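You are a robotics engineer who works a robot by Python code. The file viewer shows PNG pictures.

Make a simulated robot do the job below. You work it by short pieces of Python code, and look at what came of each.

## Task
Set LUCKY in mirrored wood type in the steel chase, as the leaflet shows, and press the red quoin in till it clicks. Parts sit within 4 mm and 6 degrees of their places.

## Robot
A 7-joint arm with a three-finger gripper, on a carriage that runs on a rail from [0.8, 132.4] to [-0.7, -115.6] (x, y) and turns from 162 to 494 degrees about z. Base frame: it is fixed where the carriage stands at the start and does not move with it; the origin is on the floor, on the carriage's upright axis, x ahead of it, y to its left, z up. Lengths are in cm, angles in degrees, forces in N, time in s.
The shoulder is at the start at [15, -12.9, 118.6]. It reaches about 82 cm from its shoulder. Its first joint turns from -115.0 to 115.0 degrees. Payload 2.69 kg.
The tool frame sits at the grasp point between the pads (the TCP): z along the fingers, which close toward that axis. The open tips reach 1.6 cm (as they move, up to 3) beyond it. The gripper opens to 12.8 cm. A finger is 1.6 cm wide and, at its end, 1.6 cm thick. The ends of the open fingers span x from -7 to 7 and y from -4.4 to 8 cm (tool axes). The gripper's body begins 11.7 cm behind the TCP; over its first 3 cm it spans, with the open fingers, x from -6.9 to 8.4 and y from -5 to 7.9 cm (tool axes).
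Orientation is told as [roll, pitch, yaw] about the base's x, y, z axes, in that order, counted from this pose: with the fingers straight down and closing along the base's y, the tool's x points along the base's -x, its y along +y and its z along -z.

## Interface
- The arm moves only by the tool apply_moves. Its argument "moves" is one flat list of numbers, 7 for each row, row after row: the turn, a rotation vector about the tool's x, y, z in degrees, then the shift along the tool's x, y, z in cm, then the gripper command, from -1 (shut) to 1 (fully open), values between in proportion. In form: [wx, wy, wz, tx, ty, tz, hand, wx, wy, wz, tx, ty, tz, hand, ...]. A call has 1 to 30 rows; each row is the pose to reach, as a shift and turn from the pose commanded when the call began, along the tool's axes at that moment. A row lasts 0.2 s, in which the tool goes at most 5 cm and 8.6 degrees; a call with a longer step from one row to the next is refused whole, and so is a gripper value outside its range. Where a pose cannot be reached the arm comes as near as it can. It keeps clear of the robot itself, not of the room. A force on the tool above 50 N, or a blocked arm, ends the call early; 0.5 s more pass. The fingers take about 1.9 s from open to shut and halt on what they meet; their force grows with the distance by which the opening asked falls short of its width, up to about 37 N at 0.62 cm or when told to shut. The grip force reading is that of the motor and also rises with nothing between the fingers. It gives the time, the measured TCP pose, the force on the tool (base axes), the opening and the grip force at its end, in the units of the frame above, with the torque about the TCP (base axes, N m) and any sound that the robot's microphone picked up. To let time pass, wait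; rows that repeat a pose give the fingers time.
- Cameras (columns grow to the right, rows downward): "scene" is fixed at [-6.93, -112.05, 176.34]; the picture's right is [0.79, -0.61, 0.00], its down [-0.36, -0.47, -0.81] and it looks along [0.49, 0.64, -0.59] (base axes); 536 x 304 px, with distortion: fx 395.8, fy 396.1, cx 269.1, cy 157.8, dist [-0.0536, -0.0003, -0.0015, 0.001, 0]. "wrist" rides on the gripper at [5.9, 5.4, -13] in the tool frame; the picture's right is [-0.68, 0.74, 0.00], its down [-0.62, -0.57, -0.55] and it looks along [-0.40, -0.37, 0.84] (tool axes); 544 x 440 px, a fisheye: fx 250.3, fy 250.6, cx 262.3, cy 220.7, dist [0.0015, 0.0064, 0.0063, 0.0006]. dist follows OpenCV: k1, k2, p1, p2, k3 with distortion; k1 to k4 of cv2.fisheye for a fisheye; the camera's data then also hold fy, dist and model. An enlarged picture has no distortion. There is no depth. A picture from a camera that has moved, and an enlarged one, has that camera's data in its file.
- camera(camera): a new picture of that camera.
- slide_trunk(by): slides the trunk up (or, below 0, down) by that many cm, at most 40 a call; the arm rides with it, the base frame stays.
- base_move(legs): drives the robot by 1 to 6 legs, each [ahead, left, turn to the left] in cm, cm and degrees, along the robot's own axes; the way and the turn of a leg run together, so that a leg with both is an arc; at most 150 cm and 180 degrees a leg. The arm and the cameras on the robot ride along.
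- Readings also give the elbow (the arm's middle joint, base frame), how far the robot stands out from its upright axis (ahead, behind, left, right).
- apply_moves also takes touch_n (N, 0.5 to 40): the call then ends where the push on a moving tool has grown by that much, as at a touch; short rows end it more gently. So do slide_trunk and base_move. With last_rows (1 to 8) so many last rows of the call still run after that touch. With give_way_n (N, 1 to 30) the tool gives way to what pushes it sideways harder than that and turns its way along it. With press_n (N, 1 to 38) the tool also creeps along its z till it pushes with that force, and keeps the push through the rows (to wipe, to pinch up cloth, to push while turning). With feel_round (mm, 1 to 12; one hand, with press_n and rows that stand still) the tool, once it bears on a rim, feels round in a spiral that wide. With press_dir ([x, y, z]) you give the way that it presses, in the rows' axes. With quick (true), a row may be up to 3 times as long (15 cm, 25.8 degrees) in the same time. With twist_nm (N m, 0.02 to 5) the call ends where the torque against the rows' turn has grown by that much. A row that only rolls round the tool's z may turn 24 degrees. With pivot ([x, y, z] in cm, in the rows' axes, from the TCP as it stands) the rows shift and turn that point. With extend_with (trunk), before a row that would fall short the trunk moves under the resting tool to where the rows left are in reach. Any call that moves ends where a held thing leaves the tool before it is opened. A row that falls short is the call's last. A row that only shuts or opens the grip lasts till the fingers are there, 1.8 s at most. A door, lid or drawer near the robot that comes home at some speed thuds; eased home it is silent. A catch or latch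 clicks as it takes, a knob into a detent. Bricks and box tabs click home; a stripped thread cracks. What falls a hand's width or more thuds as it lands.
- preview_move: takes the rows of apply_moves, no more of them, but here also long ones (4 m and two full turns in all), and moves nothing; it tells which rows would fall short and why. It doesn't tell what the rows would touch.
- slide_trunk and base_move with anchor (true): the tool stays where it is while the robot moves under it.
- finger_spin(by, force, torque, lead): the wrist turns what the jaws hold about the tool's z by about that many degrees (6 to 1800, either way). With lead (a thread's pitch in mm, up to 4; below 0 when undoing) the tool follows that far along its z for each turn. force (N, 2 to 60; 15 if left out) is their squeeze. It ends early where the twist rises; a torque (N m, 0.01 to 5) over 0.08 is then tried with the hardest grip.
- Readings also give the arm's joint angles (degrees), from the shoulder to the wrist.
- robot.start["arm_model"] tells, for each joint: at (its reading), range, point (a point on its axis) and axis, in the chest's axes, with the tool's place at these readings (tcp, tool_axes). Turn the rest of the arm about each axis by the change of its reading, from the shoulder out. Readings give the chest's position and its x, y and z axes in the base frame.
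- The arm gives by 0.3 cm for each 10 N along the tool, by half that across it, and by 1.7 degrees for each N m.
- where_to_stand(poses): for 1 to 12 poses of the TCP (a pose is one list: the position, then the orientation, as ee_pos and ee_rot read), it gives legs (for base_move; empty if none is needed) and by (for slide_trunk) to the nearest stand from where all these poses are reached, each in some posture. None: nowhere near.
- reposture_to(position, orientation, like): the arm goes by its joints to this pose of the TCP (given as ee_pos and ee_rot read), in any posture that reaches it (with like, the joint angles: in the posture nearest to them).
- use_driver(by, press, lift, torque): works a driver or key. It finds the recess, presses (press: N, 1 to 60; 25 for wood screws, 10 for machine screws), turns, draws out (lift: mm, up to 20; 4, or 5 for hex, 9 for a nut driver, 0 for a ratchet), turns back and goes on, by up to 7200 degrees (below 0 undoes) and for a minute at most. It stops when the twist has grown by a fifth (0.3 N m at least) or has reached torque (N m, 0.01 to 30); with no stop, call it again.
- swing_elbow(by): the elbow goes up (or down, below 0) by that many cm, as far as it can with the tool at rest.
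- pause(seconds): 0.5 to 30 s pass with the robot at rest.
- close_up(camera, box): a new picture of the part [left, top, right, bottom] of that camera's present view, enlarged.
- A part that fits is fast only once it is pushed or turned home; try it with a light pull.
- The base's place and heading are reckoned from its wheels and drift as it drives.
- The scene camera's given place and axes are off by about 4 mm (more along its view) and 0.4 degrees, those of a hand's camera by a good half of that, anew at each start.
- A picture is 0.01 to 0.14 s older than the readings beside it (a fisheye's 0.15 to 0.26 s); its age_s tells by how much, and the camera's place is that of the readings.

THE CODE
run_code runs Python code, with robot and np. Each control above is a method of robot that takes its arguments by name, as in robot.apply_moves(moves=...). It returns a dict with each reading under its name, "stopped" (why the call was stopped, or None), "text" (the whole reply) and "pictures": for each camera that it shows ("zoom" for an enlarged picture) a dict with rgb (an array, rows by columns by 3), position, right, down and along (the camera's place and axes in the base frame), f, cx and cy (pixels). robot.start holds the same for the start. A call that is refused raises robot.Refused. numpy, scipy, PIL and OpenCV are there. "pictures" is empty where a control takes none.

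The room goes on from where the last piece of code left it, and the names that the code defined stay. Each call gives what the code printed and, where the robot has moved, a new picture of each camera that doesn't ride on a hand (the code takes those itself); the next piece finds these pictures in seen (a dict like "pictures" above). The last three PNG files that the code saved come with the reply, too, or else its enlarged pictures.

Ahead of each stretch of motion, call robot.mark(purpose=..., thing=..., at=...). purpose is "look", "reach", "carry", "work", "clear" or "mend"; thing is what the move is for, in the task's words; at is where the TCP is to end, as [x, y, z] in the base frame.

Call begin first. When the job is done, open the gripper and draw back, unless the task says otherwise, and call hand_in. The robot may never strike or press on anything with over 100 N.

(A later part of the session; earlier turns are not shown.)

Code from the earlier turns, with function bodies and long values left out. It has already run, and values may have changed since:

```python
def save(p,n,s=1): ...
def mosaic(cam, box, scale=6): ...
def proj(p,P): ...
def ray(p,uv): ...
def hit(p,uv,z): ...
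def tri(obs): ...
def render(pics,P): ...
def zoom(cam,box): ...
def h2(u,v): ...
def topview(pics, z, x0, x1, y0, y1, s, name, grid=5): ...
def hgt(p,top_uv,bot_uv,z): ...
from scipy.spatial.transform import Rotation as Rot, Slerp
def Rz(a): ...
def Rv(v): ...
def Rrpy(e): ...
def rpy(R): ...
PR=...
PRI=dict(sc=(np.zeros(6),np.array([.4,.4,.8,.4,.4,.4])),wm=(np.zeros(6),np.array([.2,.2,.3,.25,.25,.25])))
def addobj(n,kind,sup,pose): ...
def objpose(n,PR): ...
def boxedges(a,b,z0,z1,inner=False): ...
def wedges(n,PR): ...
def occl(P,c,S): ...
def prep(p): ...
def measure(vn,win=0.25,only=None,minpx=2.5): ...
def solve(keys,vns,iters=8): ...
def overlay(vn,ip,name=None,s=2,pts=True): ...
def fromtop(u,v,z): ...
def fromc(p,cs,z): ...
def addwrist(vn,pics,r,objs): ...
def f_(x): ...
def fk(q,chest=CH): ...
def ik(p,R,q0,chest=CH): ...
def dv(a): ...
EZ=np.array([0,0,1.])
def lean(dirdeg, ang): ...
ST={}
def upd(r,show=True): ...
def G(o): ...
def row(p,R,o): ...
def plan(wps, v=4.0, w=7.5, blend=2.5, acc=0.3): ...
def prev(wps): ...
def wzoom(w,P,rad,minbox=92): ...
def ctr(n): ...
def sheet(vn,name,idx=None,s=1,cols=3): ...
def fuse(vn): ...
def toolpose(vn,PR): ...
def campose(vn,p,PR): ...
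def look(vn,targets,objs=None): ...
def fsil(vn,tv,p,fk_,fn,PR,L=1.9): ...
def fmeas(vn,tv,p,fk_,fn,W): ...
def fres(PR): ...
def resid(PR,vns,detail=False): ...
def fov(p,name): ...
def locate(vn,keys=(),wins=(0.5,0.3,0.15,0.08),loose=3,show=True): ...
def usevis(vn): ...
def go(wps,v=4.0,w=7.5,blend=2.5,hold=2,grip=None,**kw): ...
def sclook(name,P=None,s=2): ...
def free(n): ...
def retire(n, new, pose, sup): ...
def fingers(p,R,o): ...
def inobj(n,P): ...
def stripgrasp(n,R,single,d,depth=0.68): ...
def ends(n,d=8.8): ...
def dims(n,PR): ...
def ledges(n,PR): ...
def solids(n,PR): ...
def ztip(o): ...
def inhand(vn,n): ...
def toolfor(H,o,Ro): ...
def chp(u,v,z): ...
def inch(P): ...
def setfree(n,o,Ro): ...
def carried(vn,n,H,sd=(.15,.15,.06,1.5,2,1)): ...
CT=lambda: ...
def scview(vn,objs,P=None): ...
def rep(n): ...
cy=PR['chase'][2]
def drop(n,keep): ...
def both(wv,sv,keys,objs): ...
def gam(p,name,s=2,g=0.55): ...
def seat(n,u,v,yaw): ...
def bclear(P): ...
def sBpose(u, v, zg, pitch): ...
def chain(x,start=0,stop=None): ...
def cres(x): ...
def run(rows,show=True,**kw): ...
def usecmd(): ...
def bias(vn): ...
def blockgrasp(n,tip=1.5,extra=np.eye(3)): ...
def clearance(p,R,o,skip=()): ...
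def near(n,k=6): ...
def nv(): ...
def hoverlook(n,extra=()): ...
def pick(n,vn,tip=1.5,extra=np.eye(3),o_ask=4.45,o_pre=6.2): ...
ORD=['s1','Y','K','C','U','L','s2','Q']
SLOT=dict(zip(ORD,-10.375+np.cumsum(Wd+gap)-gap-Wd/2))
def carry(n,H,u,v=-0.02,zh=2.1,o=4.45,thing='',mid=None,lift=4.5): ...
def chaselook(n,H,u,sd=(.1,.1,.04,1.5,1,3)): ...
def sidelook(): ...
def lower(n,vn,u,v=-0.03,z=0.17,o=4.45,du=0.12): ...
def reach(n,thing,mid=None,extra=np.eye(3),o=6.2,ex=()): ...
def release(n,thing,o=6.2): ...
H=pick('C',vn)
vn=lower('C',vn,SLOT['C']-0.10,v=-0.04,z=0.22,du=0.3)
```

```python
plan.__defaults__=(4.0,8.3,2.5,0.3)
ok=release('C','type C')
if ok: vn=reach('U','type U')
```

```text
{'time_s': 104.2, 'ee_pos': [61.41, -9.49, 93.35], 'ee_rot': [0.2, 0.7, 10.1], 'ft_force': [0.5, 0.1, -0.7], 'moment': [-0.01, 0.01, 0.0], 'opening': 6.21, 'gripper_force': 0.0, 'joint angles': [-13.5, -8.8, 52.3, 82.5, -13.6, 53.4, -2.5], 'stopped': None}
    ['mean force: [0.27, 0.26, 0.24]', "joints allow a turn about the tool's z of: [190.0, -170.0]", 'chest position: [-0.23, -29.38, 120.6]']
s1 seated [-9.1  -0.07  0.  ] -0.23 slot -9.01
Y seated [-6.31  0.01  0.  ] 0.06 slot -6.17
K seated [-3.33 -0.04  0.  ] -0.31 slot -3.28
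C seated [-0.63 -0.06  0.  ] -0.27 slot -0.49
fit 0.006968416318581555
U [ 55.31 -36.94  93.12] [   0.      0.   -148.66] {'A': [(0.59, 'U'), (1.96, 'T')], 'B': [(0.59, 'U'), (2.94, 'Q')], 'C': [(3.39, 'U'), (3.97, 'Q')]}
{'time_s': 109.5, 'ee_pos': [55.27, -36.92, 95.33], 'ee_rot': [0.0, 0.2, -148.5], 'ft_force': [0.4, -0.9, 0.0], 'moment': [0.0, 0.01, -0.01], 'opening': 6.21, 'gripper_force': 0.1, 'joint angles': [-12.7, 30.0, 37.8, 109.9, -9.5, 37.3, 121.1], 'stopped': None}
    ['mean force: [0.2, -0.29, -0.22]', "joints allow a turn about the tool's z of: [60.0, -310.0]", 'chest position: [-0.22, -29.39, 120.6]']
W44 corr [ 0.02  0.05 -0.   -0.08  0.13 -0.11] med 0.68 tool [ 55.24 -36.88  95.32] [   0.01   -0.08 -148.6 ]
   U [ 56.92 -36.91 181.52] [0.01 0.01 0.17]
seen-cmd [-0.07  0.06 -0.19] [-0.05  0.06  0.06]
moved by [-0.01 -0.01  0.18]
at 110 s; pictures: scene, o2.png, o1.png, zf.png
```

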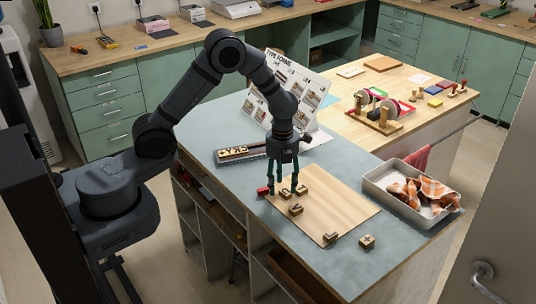

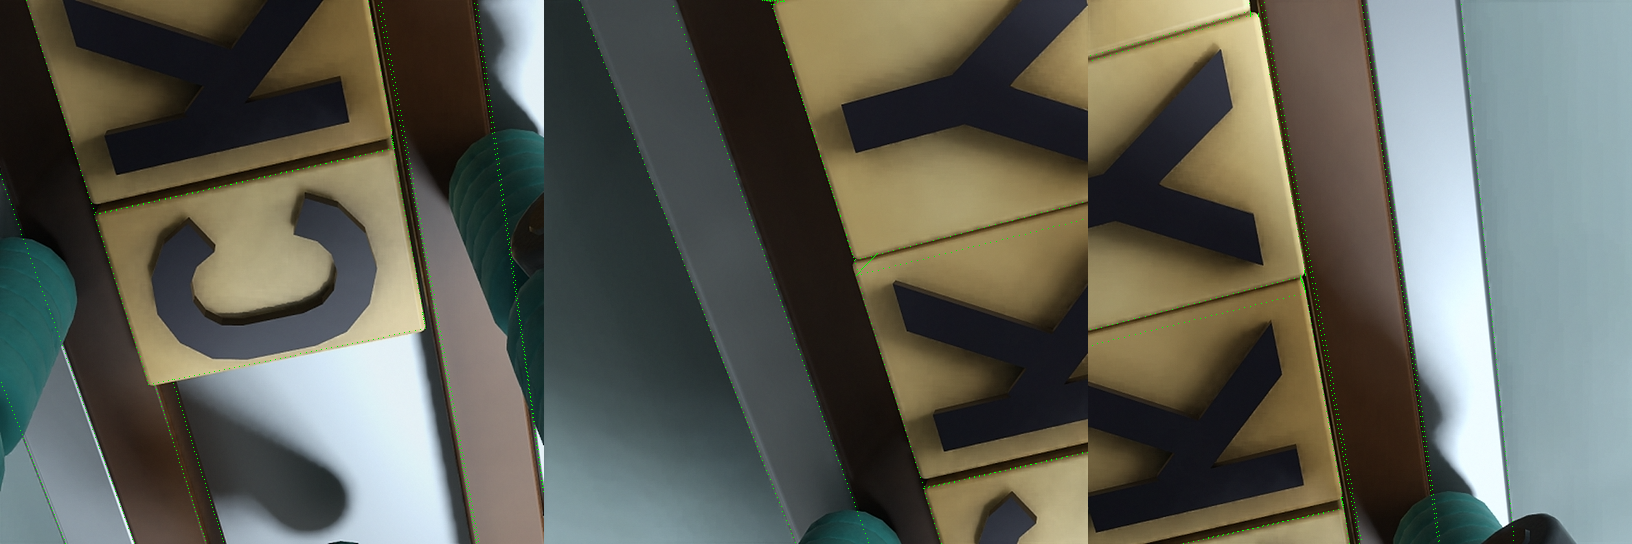

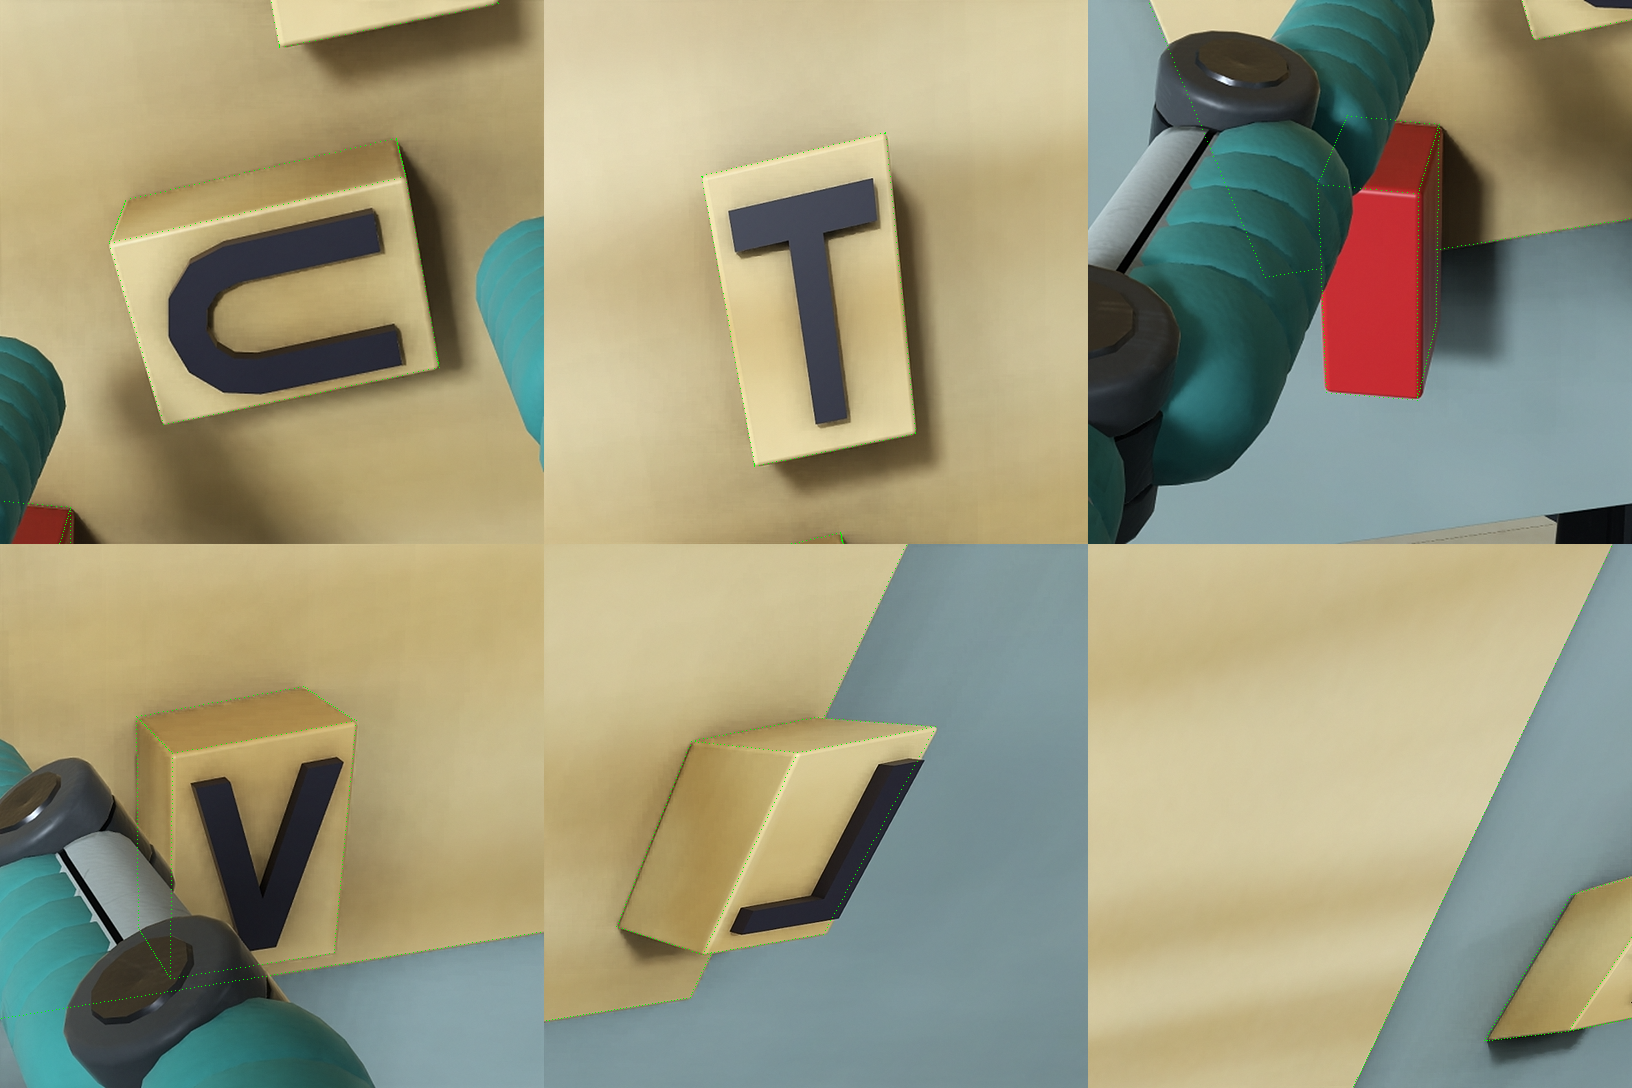

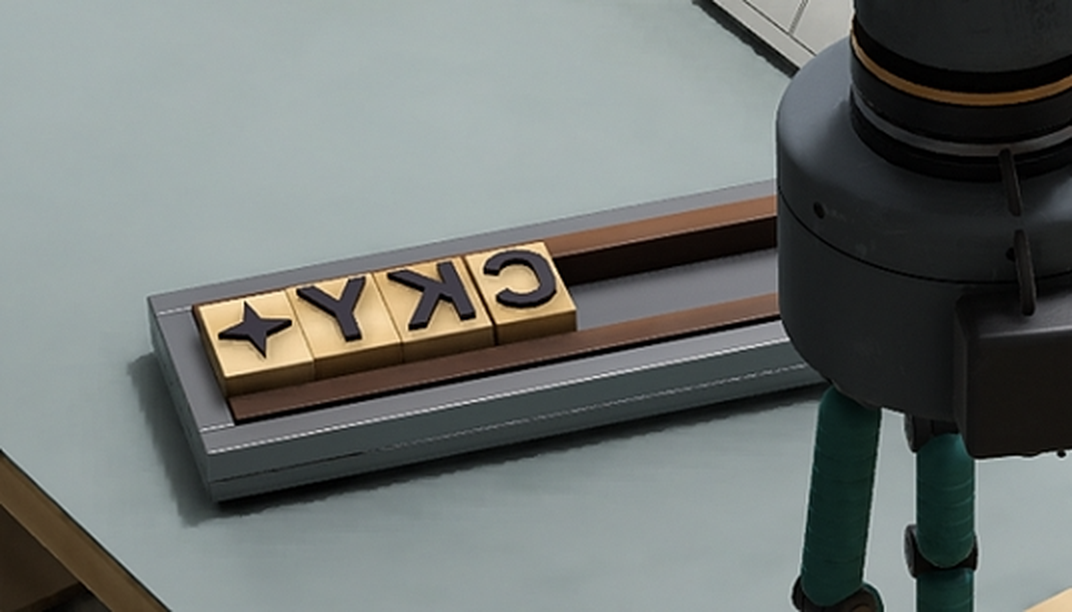

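```python
for n,u,v in [('s1',-9.06,-0.07),('Y',-6.27,0.01),('K',-3.43,-0.04),('C',-0.6,-0.06)]: seat(n,u,v,cy)
H=pick('U',vn)
if ST['r']['gripper_force']>6 and ST['r']['opening']>4.6: vn=carry('U',H,SLOT['U']+0.25,v=-0.03,zh=1.95,thing='type U',lift=4.3)
```

```text
{'time_s': 111.6, 'ee_pos': [55.35, -36.97, 93.07], 'ee_rot': [0.0, 0.1, -148.5], 'ft_force': [0.8, 0.2, 0.2], 'moment': [-0.01, -0.03, 0.03], 'opening': 4.85, 'gripper_force': 13.9, 'joint angles': [-13.1, 30.4, 41.5, 109.6, -8.5, 33.4, 122.2], 'stopped': None}
    ['mean force: [-0.03, -0.11, -0.04]', "joints allow a turn about the tool's z of: [60.0, -310.0]", 'chest position: [-0.23, -29.38, 120.6]']
W45 corr [ 0.06  0.04  0.06  0.01  0.02 -0.02] med 0.64 tool [ 55.39 -36.86  93.15] [  -0.      0.   -148.56]
   U [ 56.87 -36.86  88.69 181.73   0.83  -0.44] [0.01 0.01 0.02 0.2  0.4  0.3 ]
seen-cmd [ 0.03  0.13 -0.1 ] [-0.04  0.06 -0.02]
shift [-0.05  0.05  0.03] {'A': array([-0.1 ,  2.78,  1.47]), 'B': array([-0.13, -2.81,  1.55]), 'C': array([ 4.72, -0.04,  1.47])}
hover [ 64.24 -10.23  95.4 ] [-0.51  0.79 10.06]
{'time_s': 116.9, 'ee_pos': [64.19, -10.24, 95.24], 'ee_rot': [-0.3, 0.6, 10.1], 'ft_force': [-0.8, 0.1, -0.1], 'moment': [0.0, 0.01, -0.02], 'opening': 4.85, 'gripper_force': 13.9, 'joint angles': [-12.3, -8.5, 54.5, 72.2, -17.3, 63.1, -6.6], 'stopped': None}
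    ['mean force: [0.12, -0.28, -0.53]', "joints allow a turn about the tool's z of: [190.0, -170.0]", 'chest position: [-0.22, -29.39, 120.6]']
W46 corr [ 0.02  0.1   0.02 -0.3  -0.41  0.  ] med 0.74 tool [ 64.18 -10.15  95.25] [-0.68  0.28 10.07]
   U [ 62.77  -9.66  90.87 -19.67  -0.18  -0.67] [0.01 0.01 0.02 0.12 0.24 0.2 ]
seen-cmd [-0.06  0.09 -0.16] [-0.08 -0.53  0.  ]
U centre [2.4  0.03 1.86] rot [-0.18 -0.67 -0.02] corners [array([ 1.07, -1.95,  1.85]), array([1.07, 2.02, 1.84]), array([ 3.73, -1.95,  1.88]), array([3.73, 2.02, 1.87])]
{'A': array([2.29, 2.81, 3.25]), 'B': array([ 2.27, -2.77,  3.32]), 'C': array([ 7.12, -0.  ,  3.29])}
at 117 s; pictures: scene, o1.png, zf.png
```

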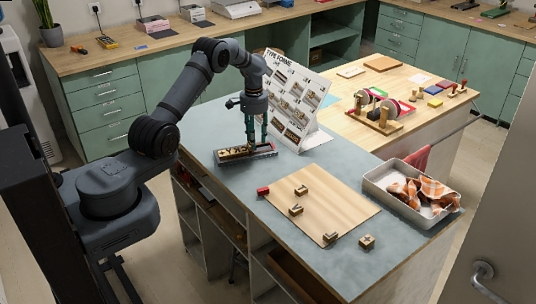

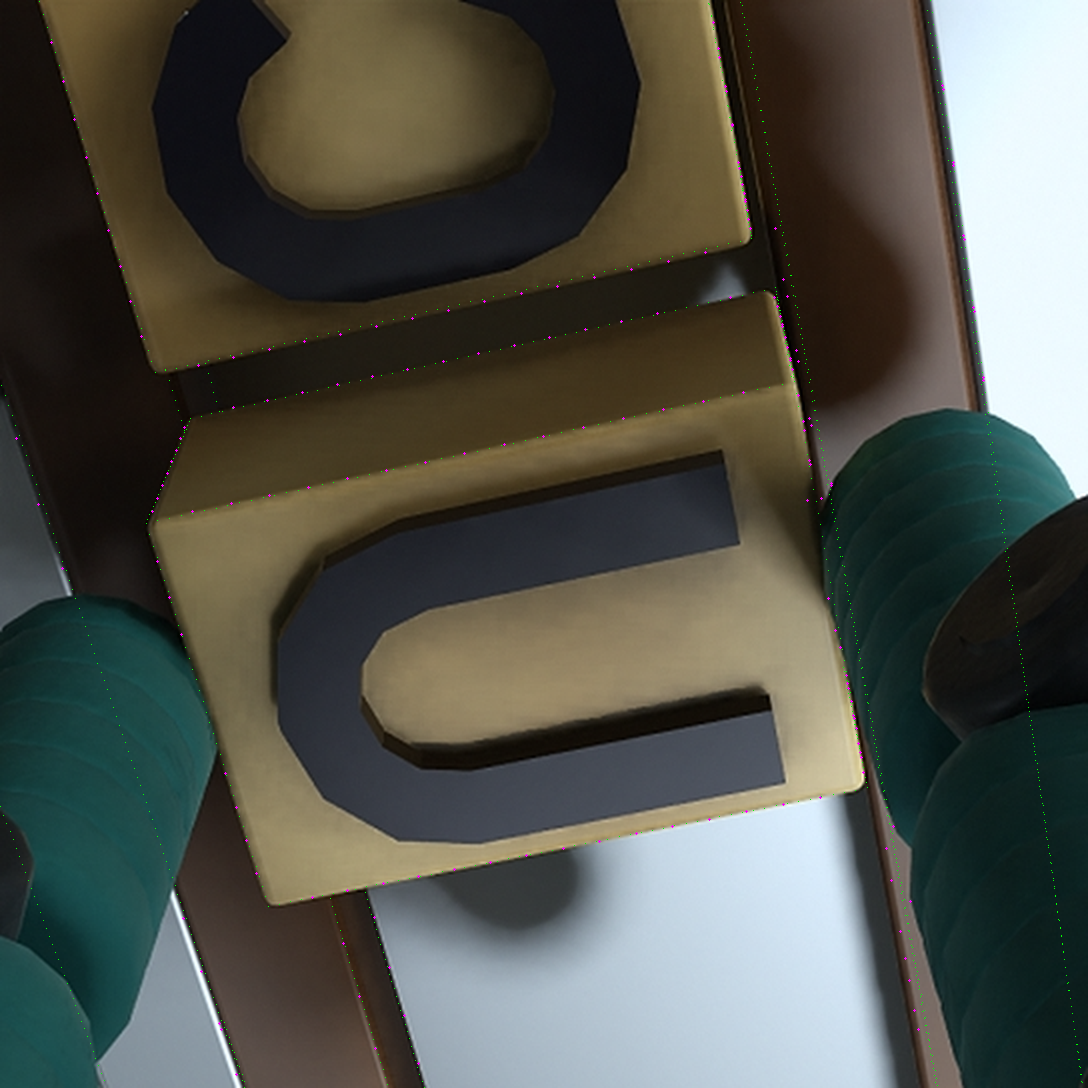

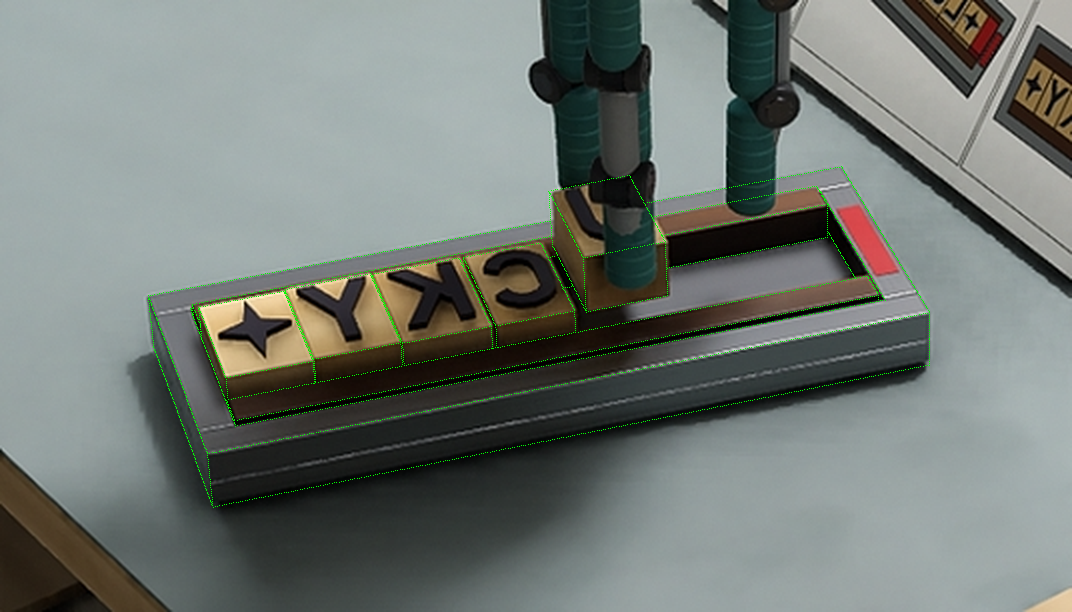

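```python
def lower(n,vn,u,v=-0.03,z=0.17,o=4.45,du=0.12):
    H=inhand(vn,n); usevis(vn)
    rot=objpose(n,PR)[1]; err=np.degrees(Rot.from_matrix(Rz(cy).T@rot).as_rotvec()); Ro=Rz(cy)@Rv(np.where(abs(err)<0.8,err,0))
    go([(*toolfor(H,chp(u+du,v,1.55),Ro),o),(*toolfor(H,chp(u+du,v,0.8),Ro),o),(*toolfor(H,chp(u,v,z),Ro),o)],v=0.45,blend=0.15,hold=3,touch_n=5)
    return chaselook(n,H,u,(.05,.05,.04,.5,.2,.2))
vn=lower('U',vn,SLOT['U']-0.12,v=-0.04,z=0.2,du=0.25)
```

```text
{'time_s': 119.1, 'ee_pos': [64.12, -10.25, 93.81], 'ee_rot': [-0.3, 0.5, 10.1], 'ft_force': [0.4, 2.5, 0.9], 'moment': [0.03, -0.06, 0.0], 'opening': 4.85, 'gripper_force': 13.8, 'joint angles': [-12.2, -8.6, 55.7, 73.8, -16.2, 59.6, -5.5], 'stopped': None}
    ['mean force: [1.54, 1.83, 0.26]', "joints allow a turn about the tool's z of: [190.0, -170.0]", 'chest position: [-0.21, -29.36, 120.6]']
W47 corr [-0.08  0.05 -0.02 -0.17 -0.16 -0.07] med 1.03 tool [ 63.95 -10.18  93.74] [-0.48  0.38 10.04]
   U [ 62.53  -9.67  89.38 -19.7    0.1   -0.46] [0.01 0.01 0.02 0.11 0.16 0.17]
seen-cmd [ 0.05  0.02 -0.  ] [ 0.1  -0.41 -0.03]
U centre [ 2.18 -0.05  0.37] rot [ 0.1  -0.46 -0.06] corners [array([ 0.85, -2.03,  0.35]), array([0.85, 1.93, 0.36]), array([ 3.5 , -2.04,  0.38]), array([3.51, 1.93, 0.38])]
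{'A': array([2.08, 2.72, 1.76]), 'B': array([ 2.05, -2.87,  1.82]), 'C': array([ 6.91, -0.1 ,  1.78])}
at 119 s; pictures: scene, o1.png, zf.png
```

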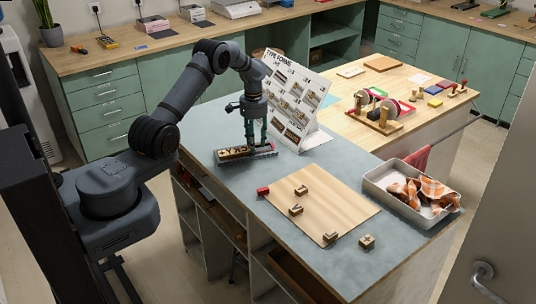

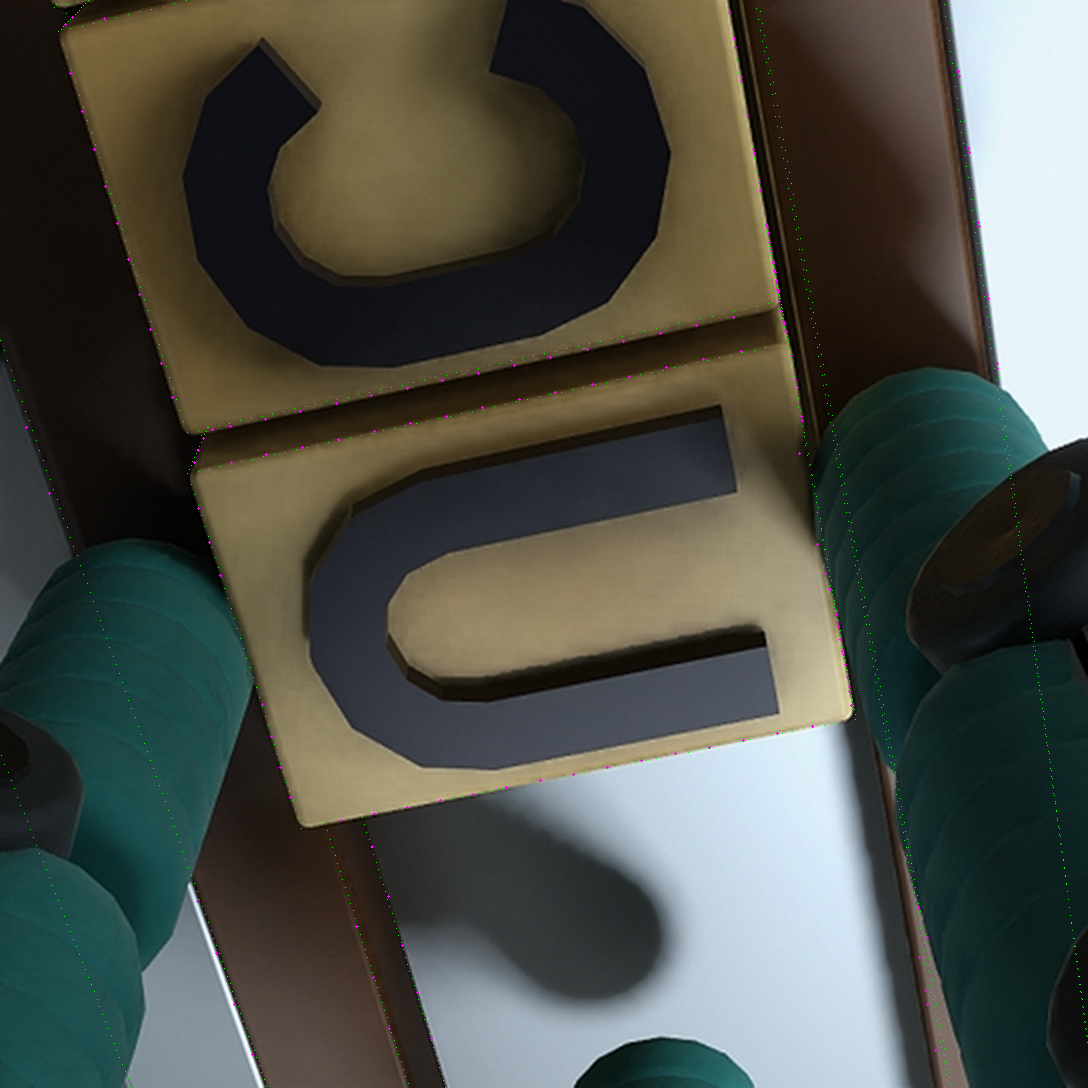

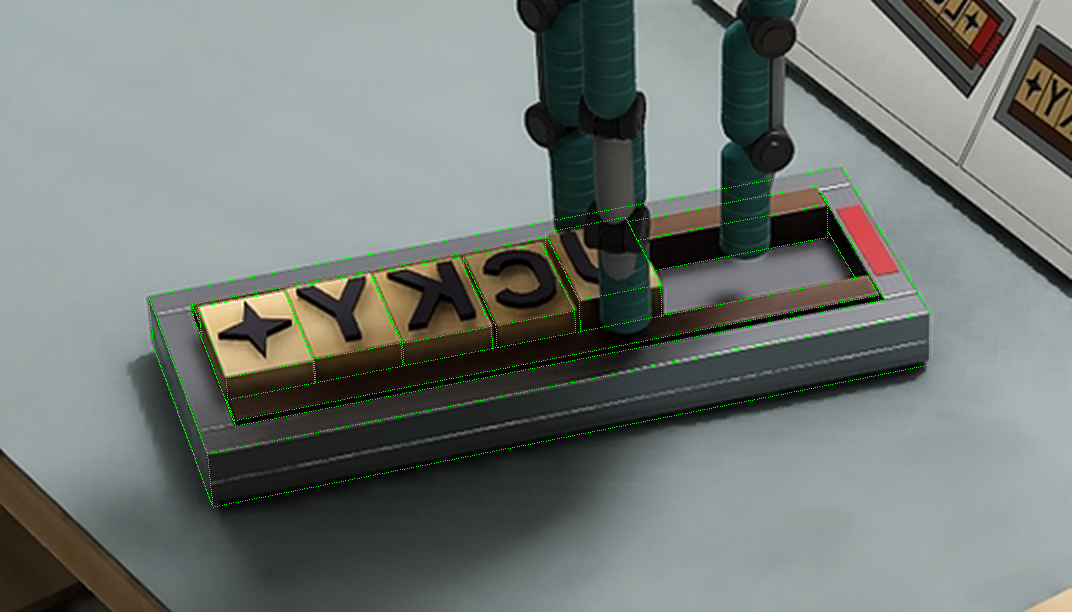

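```python
usecmd(); p=ST['p']+0.09*dv(cy+90)-0.05*dv(cy)-0.2*EZ; run([row(p,ST['R'],4.45)])
def release(n,thing,o=6.2):
    usecmd(); robot.mark(purpose='clear',thing=thing,at=[float(x) for x in ST['p']])
    c=inch(objpose(n,PR)[0]); run([row(ST['p'],ST['R'],o)]*2); u=c[0]
    vn=nv(); look(vn,[(chp(u,0,1.8),3.6),(chp(max(u-4,-10.5),-2.5,1.2),3.2),(chp(max(u-4,-10.5),2.5,1.2),3.2),(chp(min(u+5,10),0,1),4.5),(chp(10,0,1),4.5),(chp(-9.5,0,1),4.5)])
    drop(n,[vn]); seat(n,c[0],c[1],cy); PRI[n]=(PR[n].copy(),np.array([.1,.1,1]))
    locate(vn,[n],wins=(0.2,0.12,0.06),show=False)
    print(n,'seated',inch(objpose(n,PR)[0]),round(PR[n][2]-cy,2),'slot',round(SLOT[n],2))
    sheet(vn,'o2.png',[0,1,2]); d=resid(PR,[vn],True); m=np.median(np.abs(d[(vn,n)])); print('fit',m)
    return m<0.035 and abs(inch(objpose(n,PR)[0])[0]-SLOT[n])<0.3
if release('U','type U'): vn=reach('L','type L',ex=[(np.array([52,-60,88.7]),3.5)])
```

```text
{'time_s': 119.6, 'ee_pos': [63.97, -10.26, 93.51], 'ee_rot': [-0.3, 0.6, 10.0], 'ft_force': [0.9, -0.3, 0.2], 'moment': [0.02, 0.01, -0.01], 'opening': 4.85, 'gripper_force': 13.6, 'joint angles': [-12.3, -8.6, 56.0, 73.8, -16.2, 59.5, -5.2], 'stopped': None}
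    ["joints allow a turn about the tool's z of: [190.0, -170.0]", 'chest position: [-0.22, -29.37, 120.6]']
{'time_s': 120.6, 'ee_pos': [63.96, -10.26, 93.5], 'ee_rot': [-0.3, 0.6, 10.0], 'ft_force': [0.5, -0.1, 0.0], 'moment': [0.02, 0.0, -0.02], 'opening': 6.19, 'gripper_force': 0.1, 'joint angles': [-12.3, -8.6, 56.1, 73.7, -16.2, 59.5, -5.2], 'stopped': None}
    ['mean force: [0.21, -0.17, -0.05]', "joints allow a turn about the tool's z of: [190.0, -170.0]", 'chest position: [-0.23, -29.38, 120.6]']
U seated [ 2.02 -0.05  0.  ] -0.19 slot 2.21
fit 0.005097790044660218
L [ 55.25 -61.11  93.12] [  0.     0.   -60.18] {'A': [(0.59, 'L'), (6.12, 's2')], 'B': [(0.59, 'L'), (10.04, 's2')], 'C': [(3.55, 'L'), (4.42, 's2')]}
{'time_s': 124.7, 'ee_pos': [55.23, -61.21, 95.25], 'ee_rot': [0.3, 0.0, -60.0], 'ft_force': [0.9, -0.3, 0.3], 'moment': [0.01, 0.01, 0.0], 'opening': 6.19, 'gripper_force': 0.1, 'joint angles': [22.3, 13.8, 49.2, 84.1, -14.1, 54.4, 8.9], 'stopped': None}
    ['mean force: [0.11, -0.55, -0.4]', "joints allow a turn about the tool's z of: [180.0, -190.0]", 'chest position: [-0.23, -29.39, 120.6]']
W49 corr [ 0.05  0.01 -0.04  0.27  0.05 -0.01] med 0.55 tool [ 55.21 -61.17  95.27] [  0.35   0.28 -60.03]
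   L [ 55.28 -59.45 -89.86] [0.01 0.01 0.21]
seen-cmd [-0.04 -0.06 -0.25] [ 0.42 -0.16  0.16]
moved by [0.03 0.04 0.33]
at 125 s; pictures: scene, o2.png, o1.png, zf.png
```

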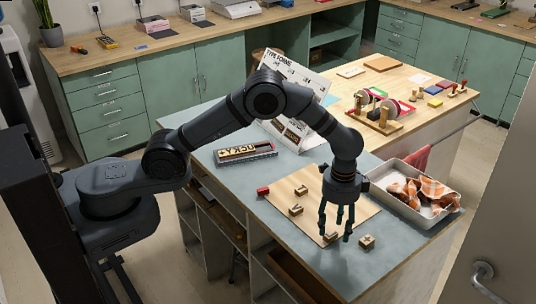

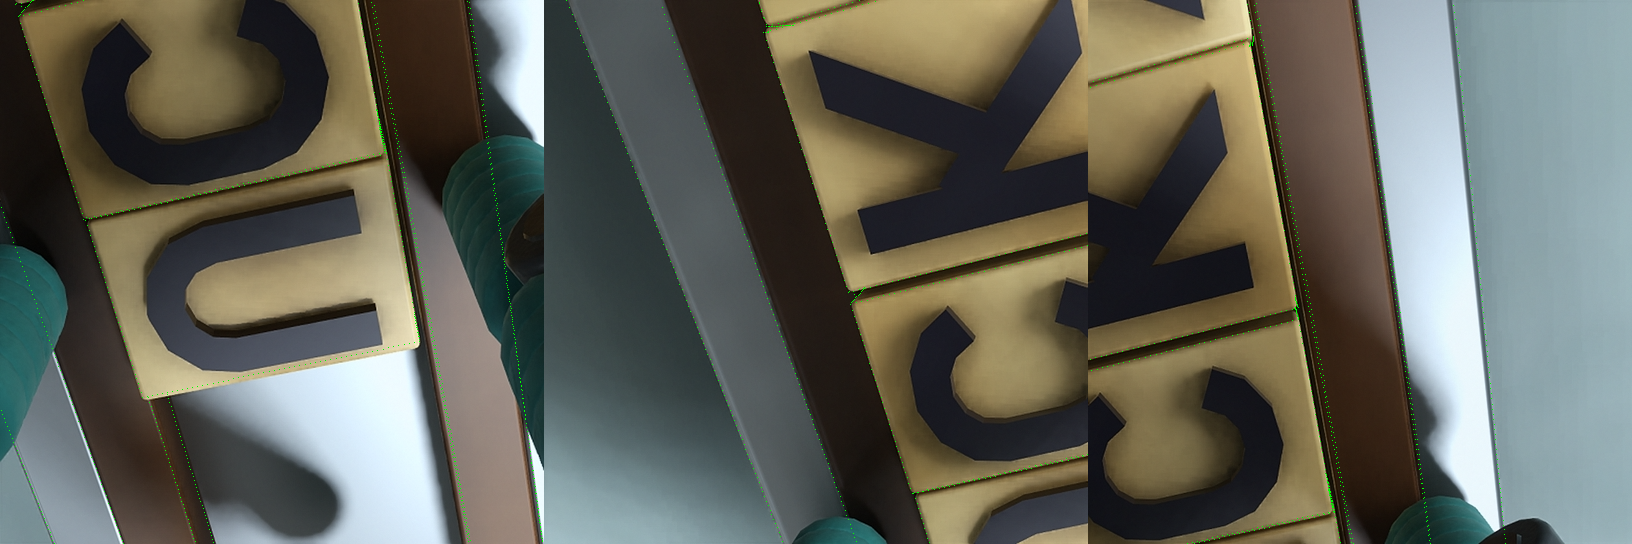

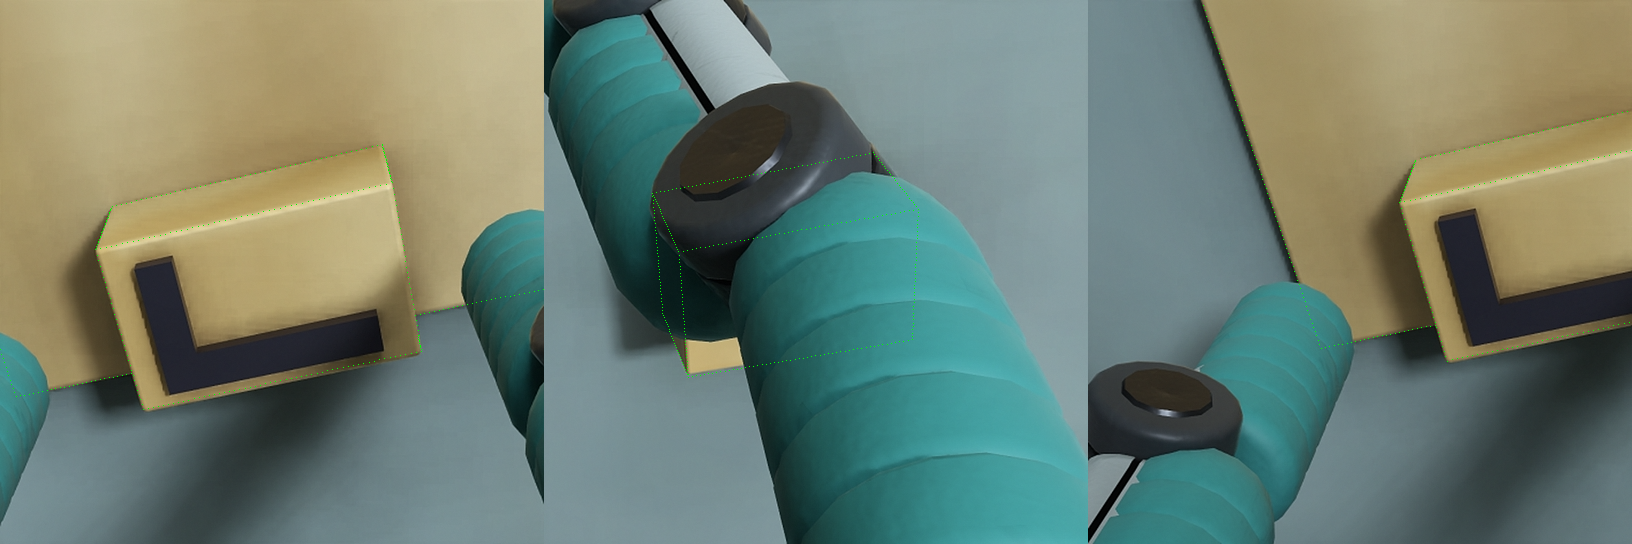

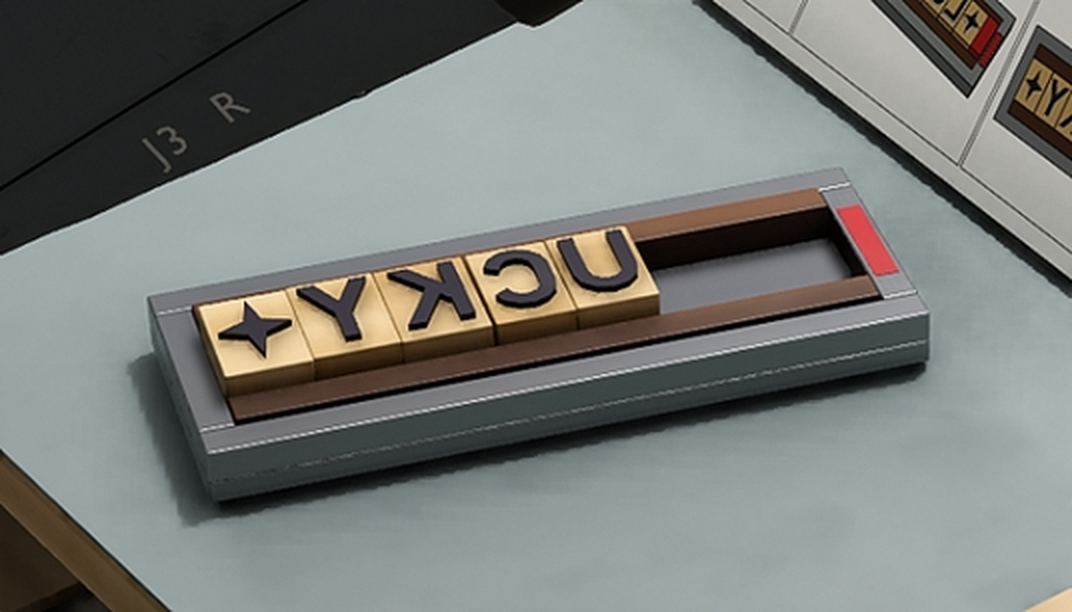

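```python
seat('U',2.08,-0.05,cy-0.1)
H=pick('L',vn)
if ST['r']['gripper_force']>6 and ST['r']['opening']>4.6: vn=carry('L',H,SLOT['L']+0.25,v=-0.01,zh=1.95,thing='type L',lift=4.3)
```

```text
{'time_s': 126.8, 'ee_pos': [55.26, -61.05, 93.14], 'ee_rot': [-0.2, -0.2, -60.1], 'ft_force': [-0.2, 0.3, 0.5], 'moment': [0.0, -0.03, -0.02], 'opening': 4.83, 'gripper_force': 14.1, 'joint angles': [21.7, 14.2, 52.0, 84.5, -13.7, 50.6, 10.7], 'stopped': None}
    ['mean force: [-0.03, 0.04, -0.25]', "joints allow a turn about the tool's z of: [170.0, -190.0]", 'chest position: [-0.23, -29.38, 120.6]']
W50 corr [ 0.01  0.03 -0.14  0.01  0.03  0.1 ] med 0.64 tool [ 55.23 -61.08  92.98] [ -0.22  -0.13 -60.  ]
   L [ 55.24 -59.57  88.67 -89.96  -0.05  -1.32] [0.04 0.05 0.03 0.3  0.47 0.45]
seen-cmd [-0.07 -0.04 -0.3 ] [ 0.2  -0.04  0.01]
shift [-0.04 -0.12  0.  ] {'A': array([-0.06,  2.77,  1.35]), 'B': array([-0.06, -2.8 ,  1.36]), 'C': array([ 4.76, -0.02,  1.26])}
hover [ 66.75 -11.15  95.23] [ 0.49  0.99 10.32]
{'time_s': 130.9, 'ee_pos': [66.75, -11.1, 95.1], 'ee_rot': [0.6, 0.8, 10.3], 'ft_force': [-0.8, 0.6, -0.3], 'moment': [-0.01, -0.03, 0.0], 'opening': 4.83, 'gripper_force': 13.8, 'joint angles': [-10.7, -8.1, 59.8, 61.3, -18.5, 70.0, -11.6], 'stopped': None}
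    ['mean force: [0.08, 0.09, -1.04]', "joints allow a turn about the tool's z of: [200.0, -160.0]", 'chest position: [-0.22, -29.38, 120.6]']
W51 corr [ 0.04  0.08  0.06 -0.06 -0.17 -0.  ] med 0.88 tool [ 66.69 -10.99  95.08] [ 0.51  0.64 10.29]
   L [ 65.23 -10.44  90.83 -19.68   0.25  -0.87] [0.01 0.01 0.02 0.16 0.31 0.3 ]
seen-cmd [-0.06  0.15 -0.15] [ 0.08 -0.34 -0.03]
L centre [4.97 0.13 1.82] rot [ 0.25 -0.87 -0.04] corners [array([ 3.81, -1.85,  1.8 ]), array([3.81, 2.12, 1.81]), array([ 6.13, -1.85,  1.83]), array([6.14, 2.12, 1.85])]
{'A': array([4.89, 2.89, 3.15]), 'B': array([ 4.89, -2.68,  3.14]), 'C': array([9.71, 0.1 , 3.07])}
at 131 s; pictures: scene, o1.png, zf.png
```

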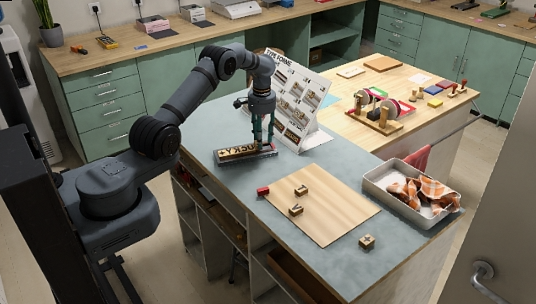

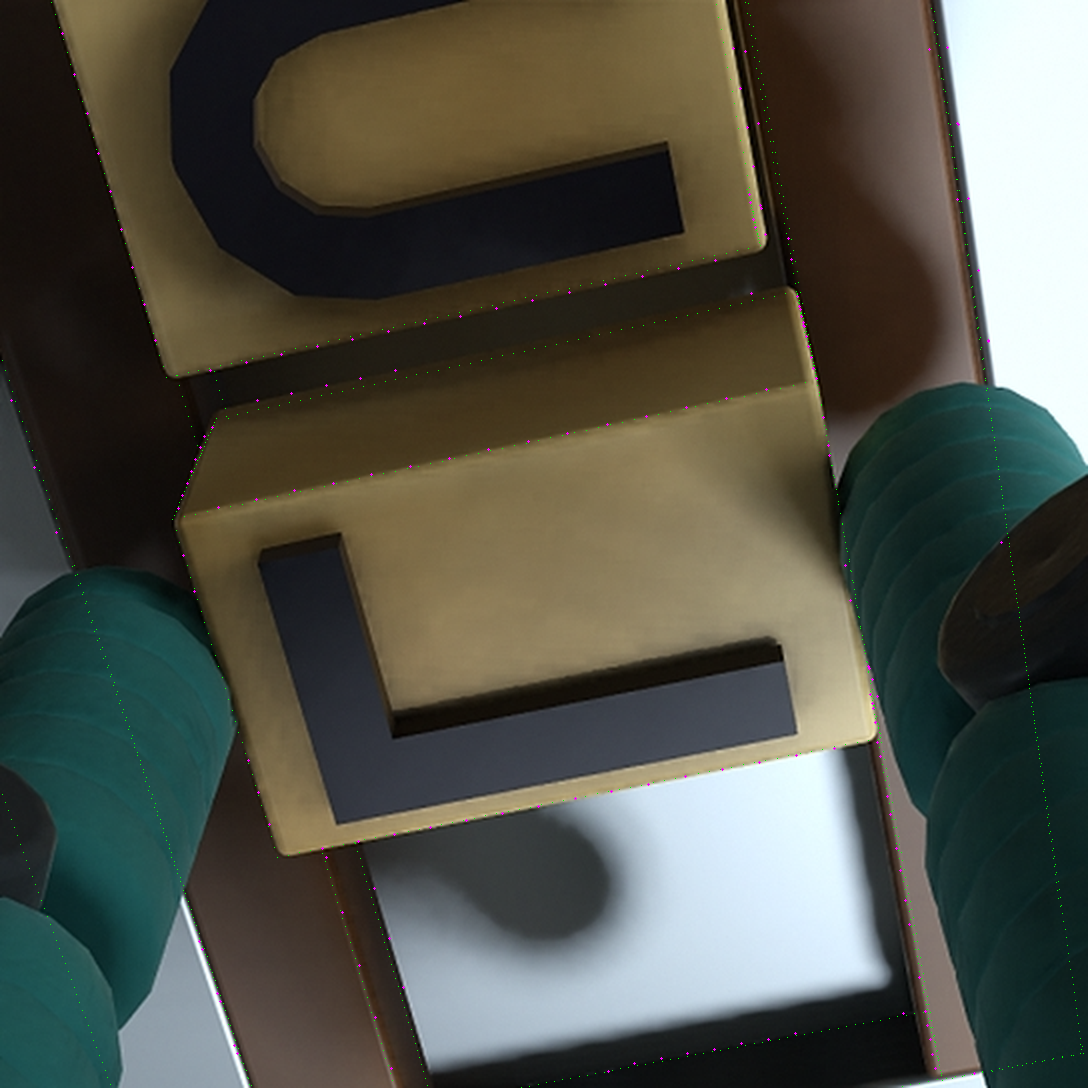

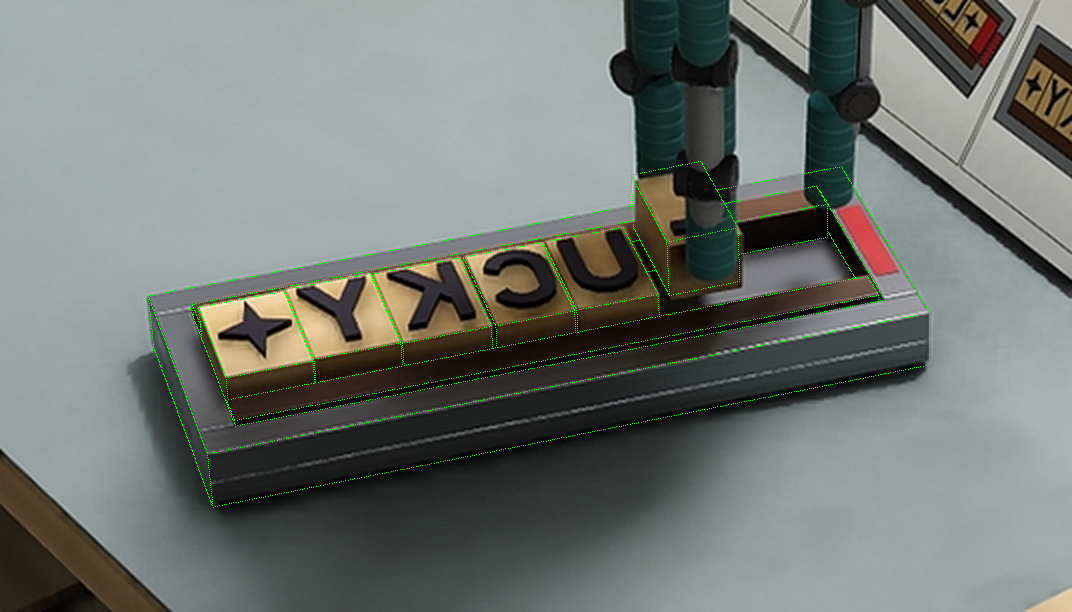

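```python
vn=lower('L',vn,SLOT['L']-0.14,v=0.03,z=0.19,du=0.25)
```

```text
{'time_s': 133.1, 'ee_pos': [66.62, -11.23, 93.42], 'ee_rot': [0.8, 1.7, 10.4], 'ft_force': [-0.6, -0.2, 0.0], 'moment': [0.02, -0.01, -0.03], 'opening': 4.83, 'gripper_force': 13.9, 'joint angles': [-10.7, -7.8, 62.1, 60.2, -17.9, 69.6, -12.0], 'stopped': None}
    ['mean force: [0.08, 0.8, -0.5]', "joints allow a turn about the tool's z of: [200.0, -160.0]", 'chest position: [-0.22, -29.37, 120.6]']
W52 corr [ 0.02  0.09  0.02 -0.16 -0.13 -0.04] med 1.12 tool [ 66.52 -11.11  93.45] [ 0.61  1.61 10.23]
   L [ 64.99 -10.56  89.24 -19.79  -0.04  -0.01] [0.01 0.01 0.02 0.14 0.19 0.18]
seen-cmd [ 0.06  0.04 -0.13] [-0.28 -0.2  -0.09]
L centre [ 4.79 -0.06  0.23] rot [-0.04 -0.01 -0.15] corners [array([ 3.63, -2.04,  0.23]), array([3.64, 1.93, 0.23]), array([ 5.95, -2.05,  0.23]), array([5.96, 1.92, 0.23])]
{'A': array([4.74, 2.7 , 1.53]), 'B': array([ 4.72, -2.86,  1.55]), 'C': array([ 9.55, -0.09,  1.4 ])}
at 133 s; pictures: scene, o1.png, zf.png
```

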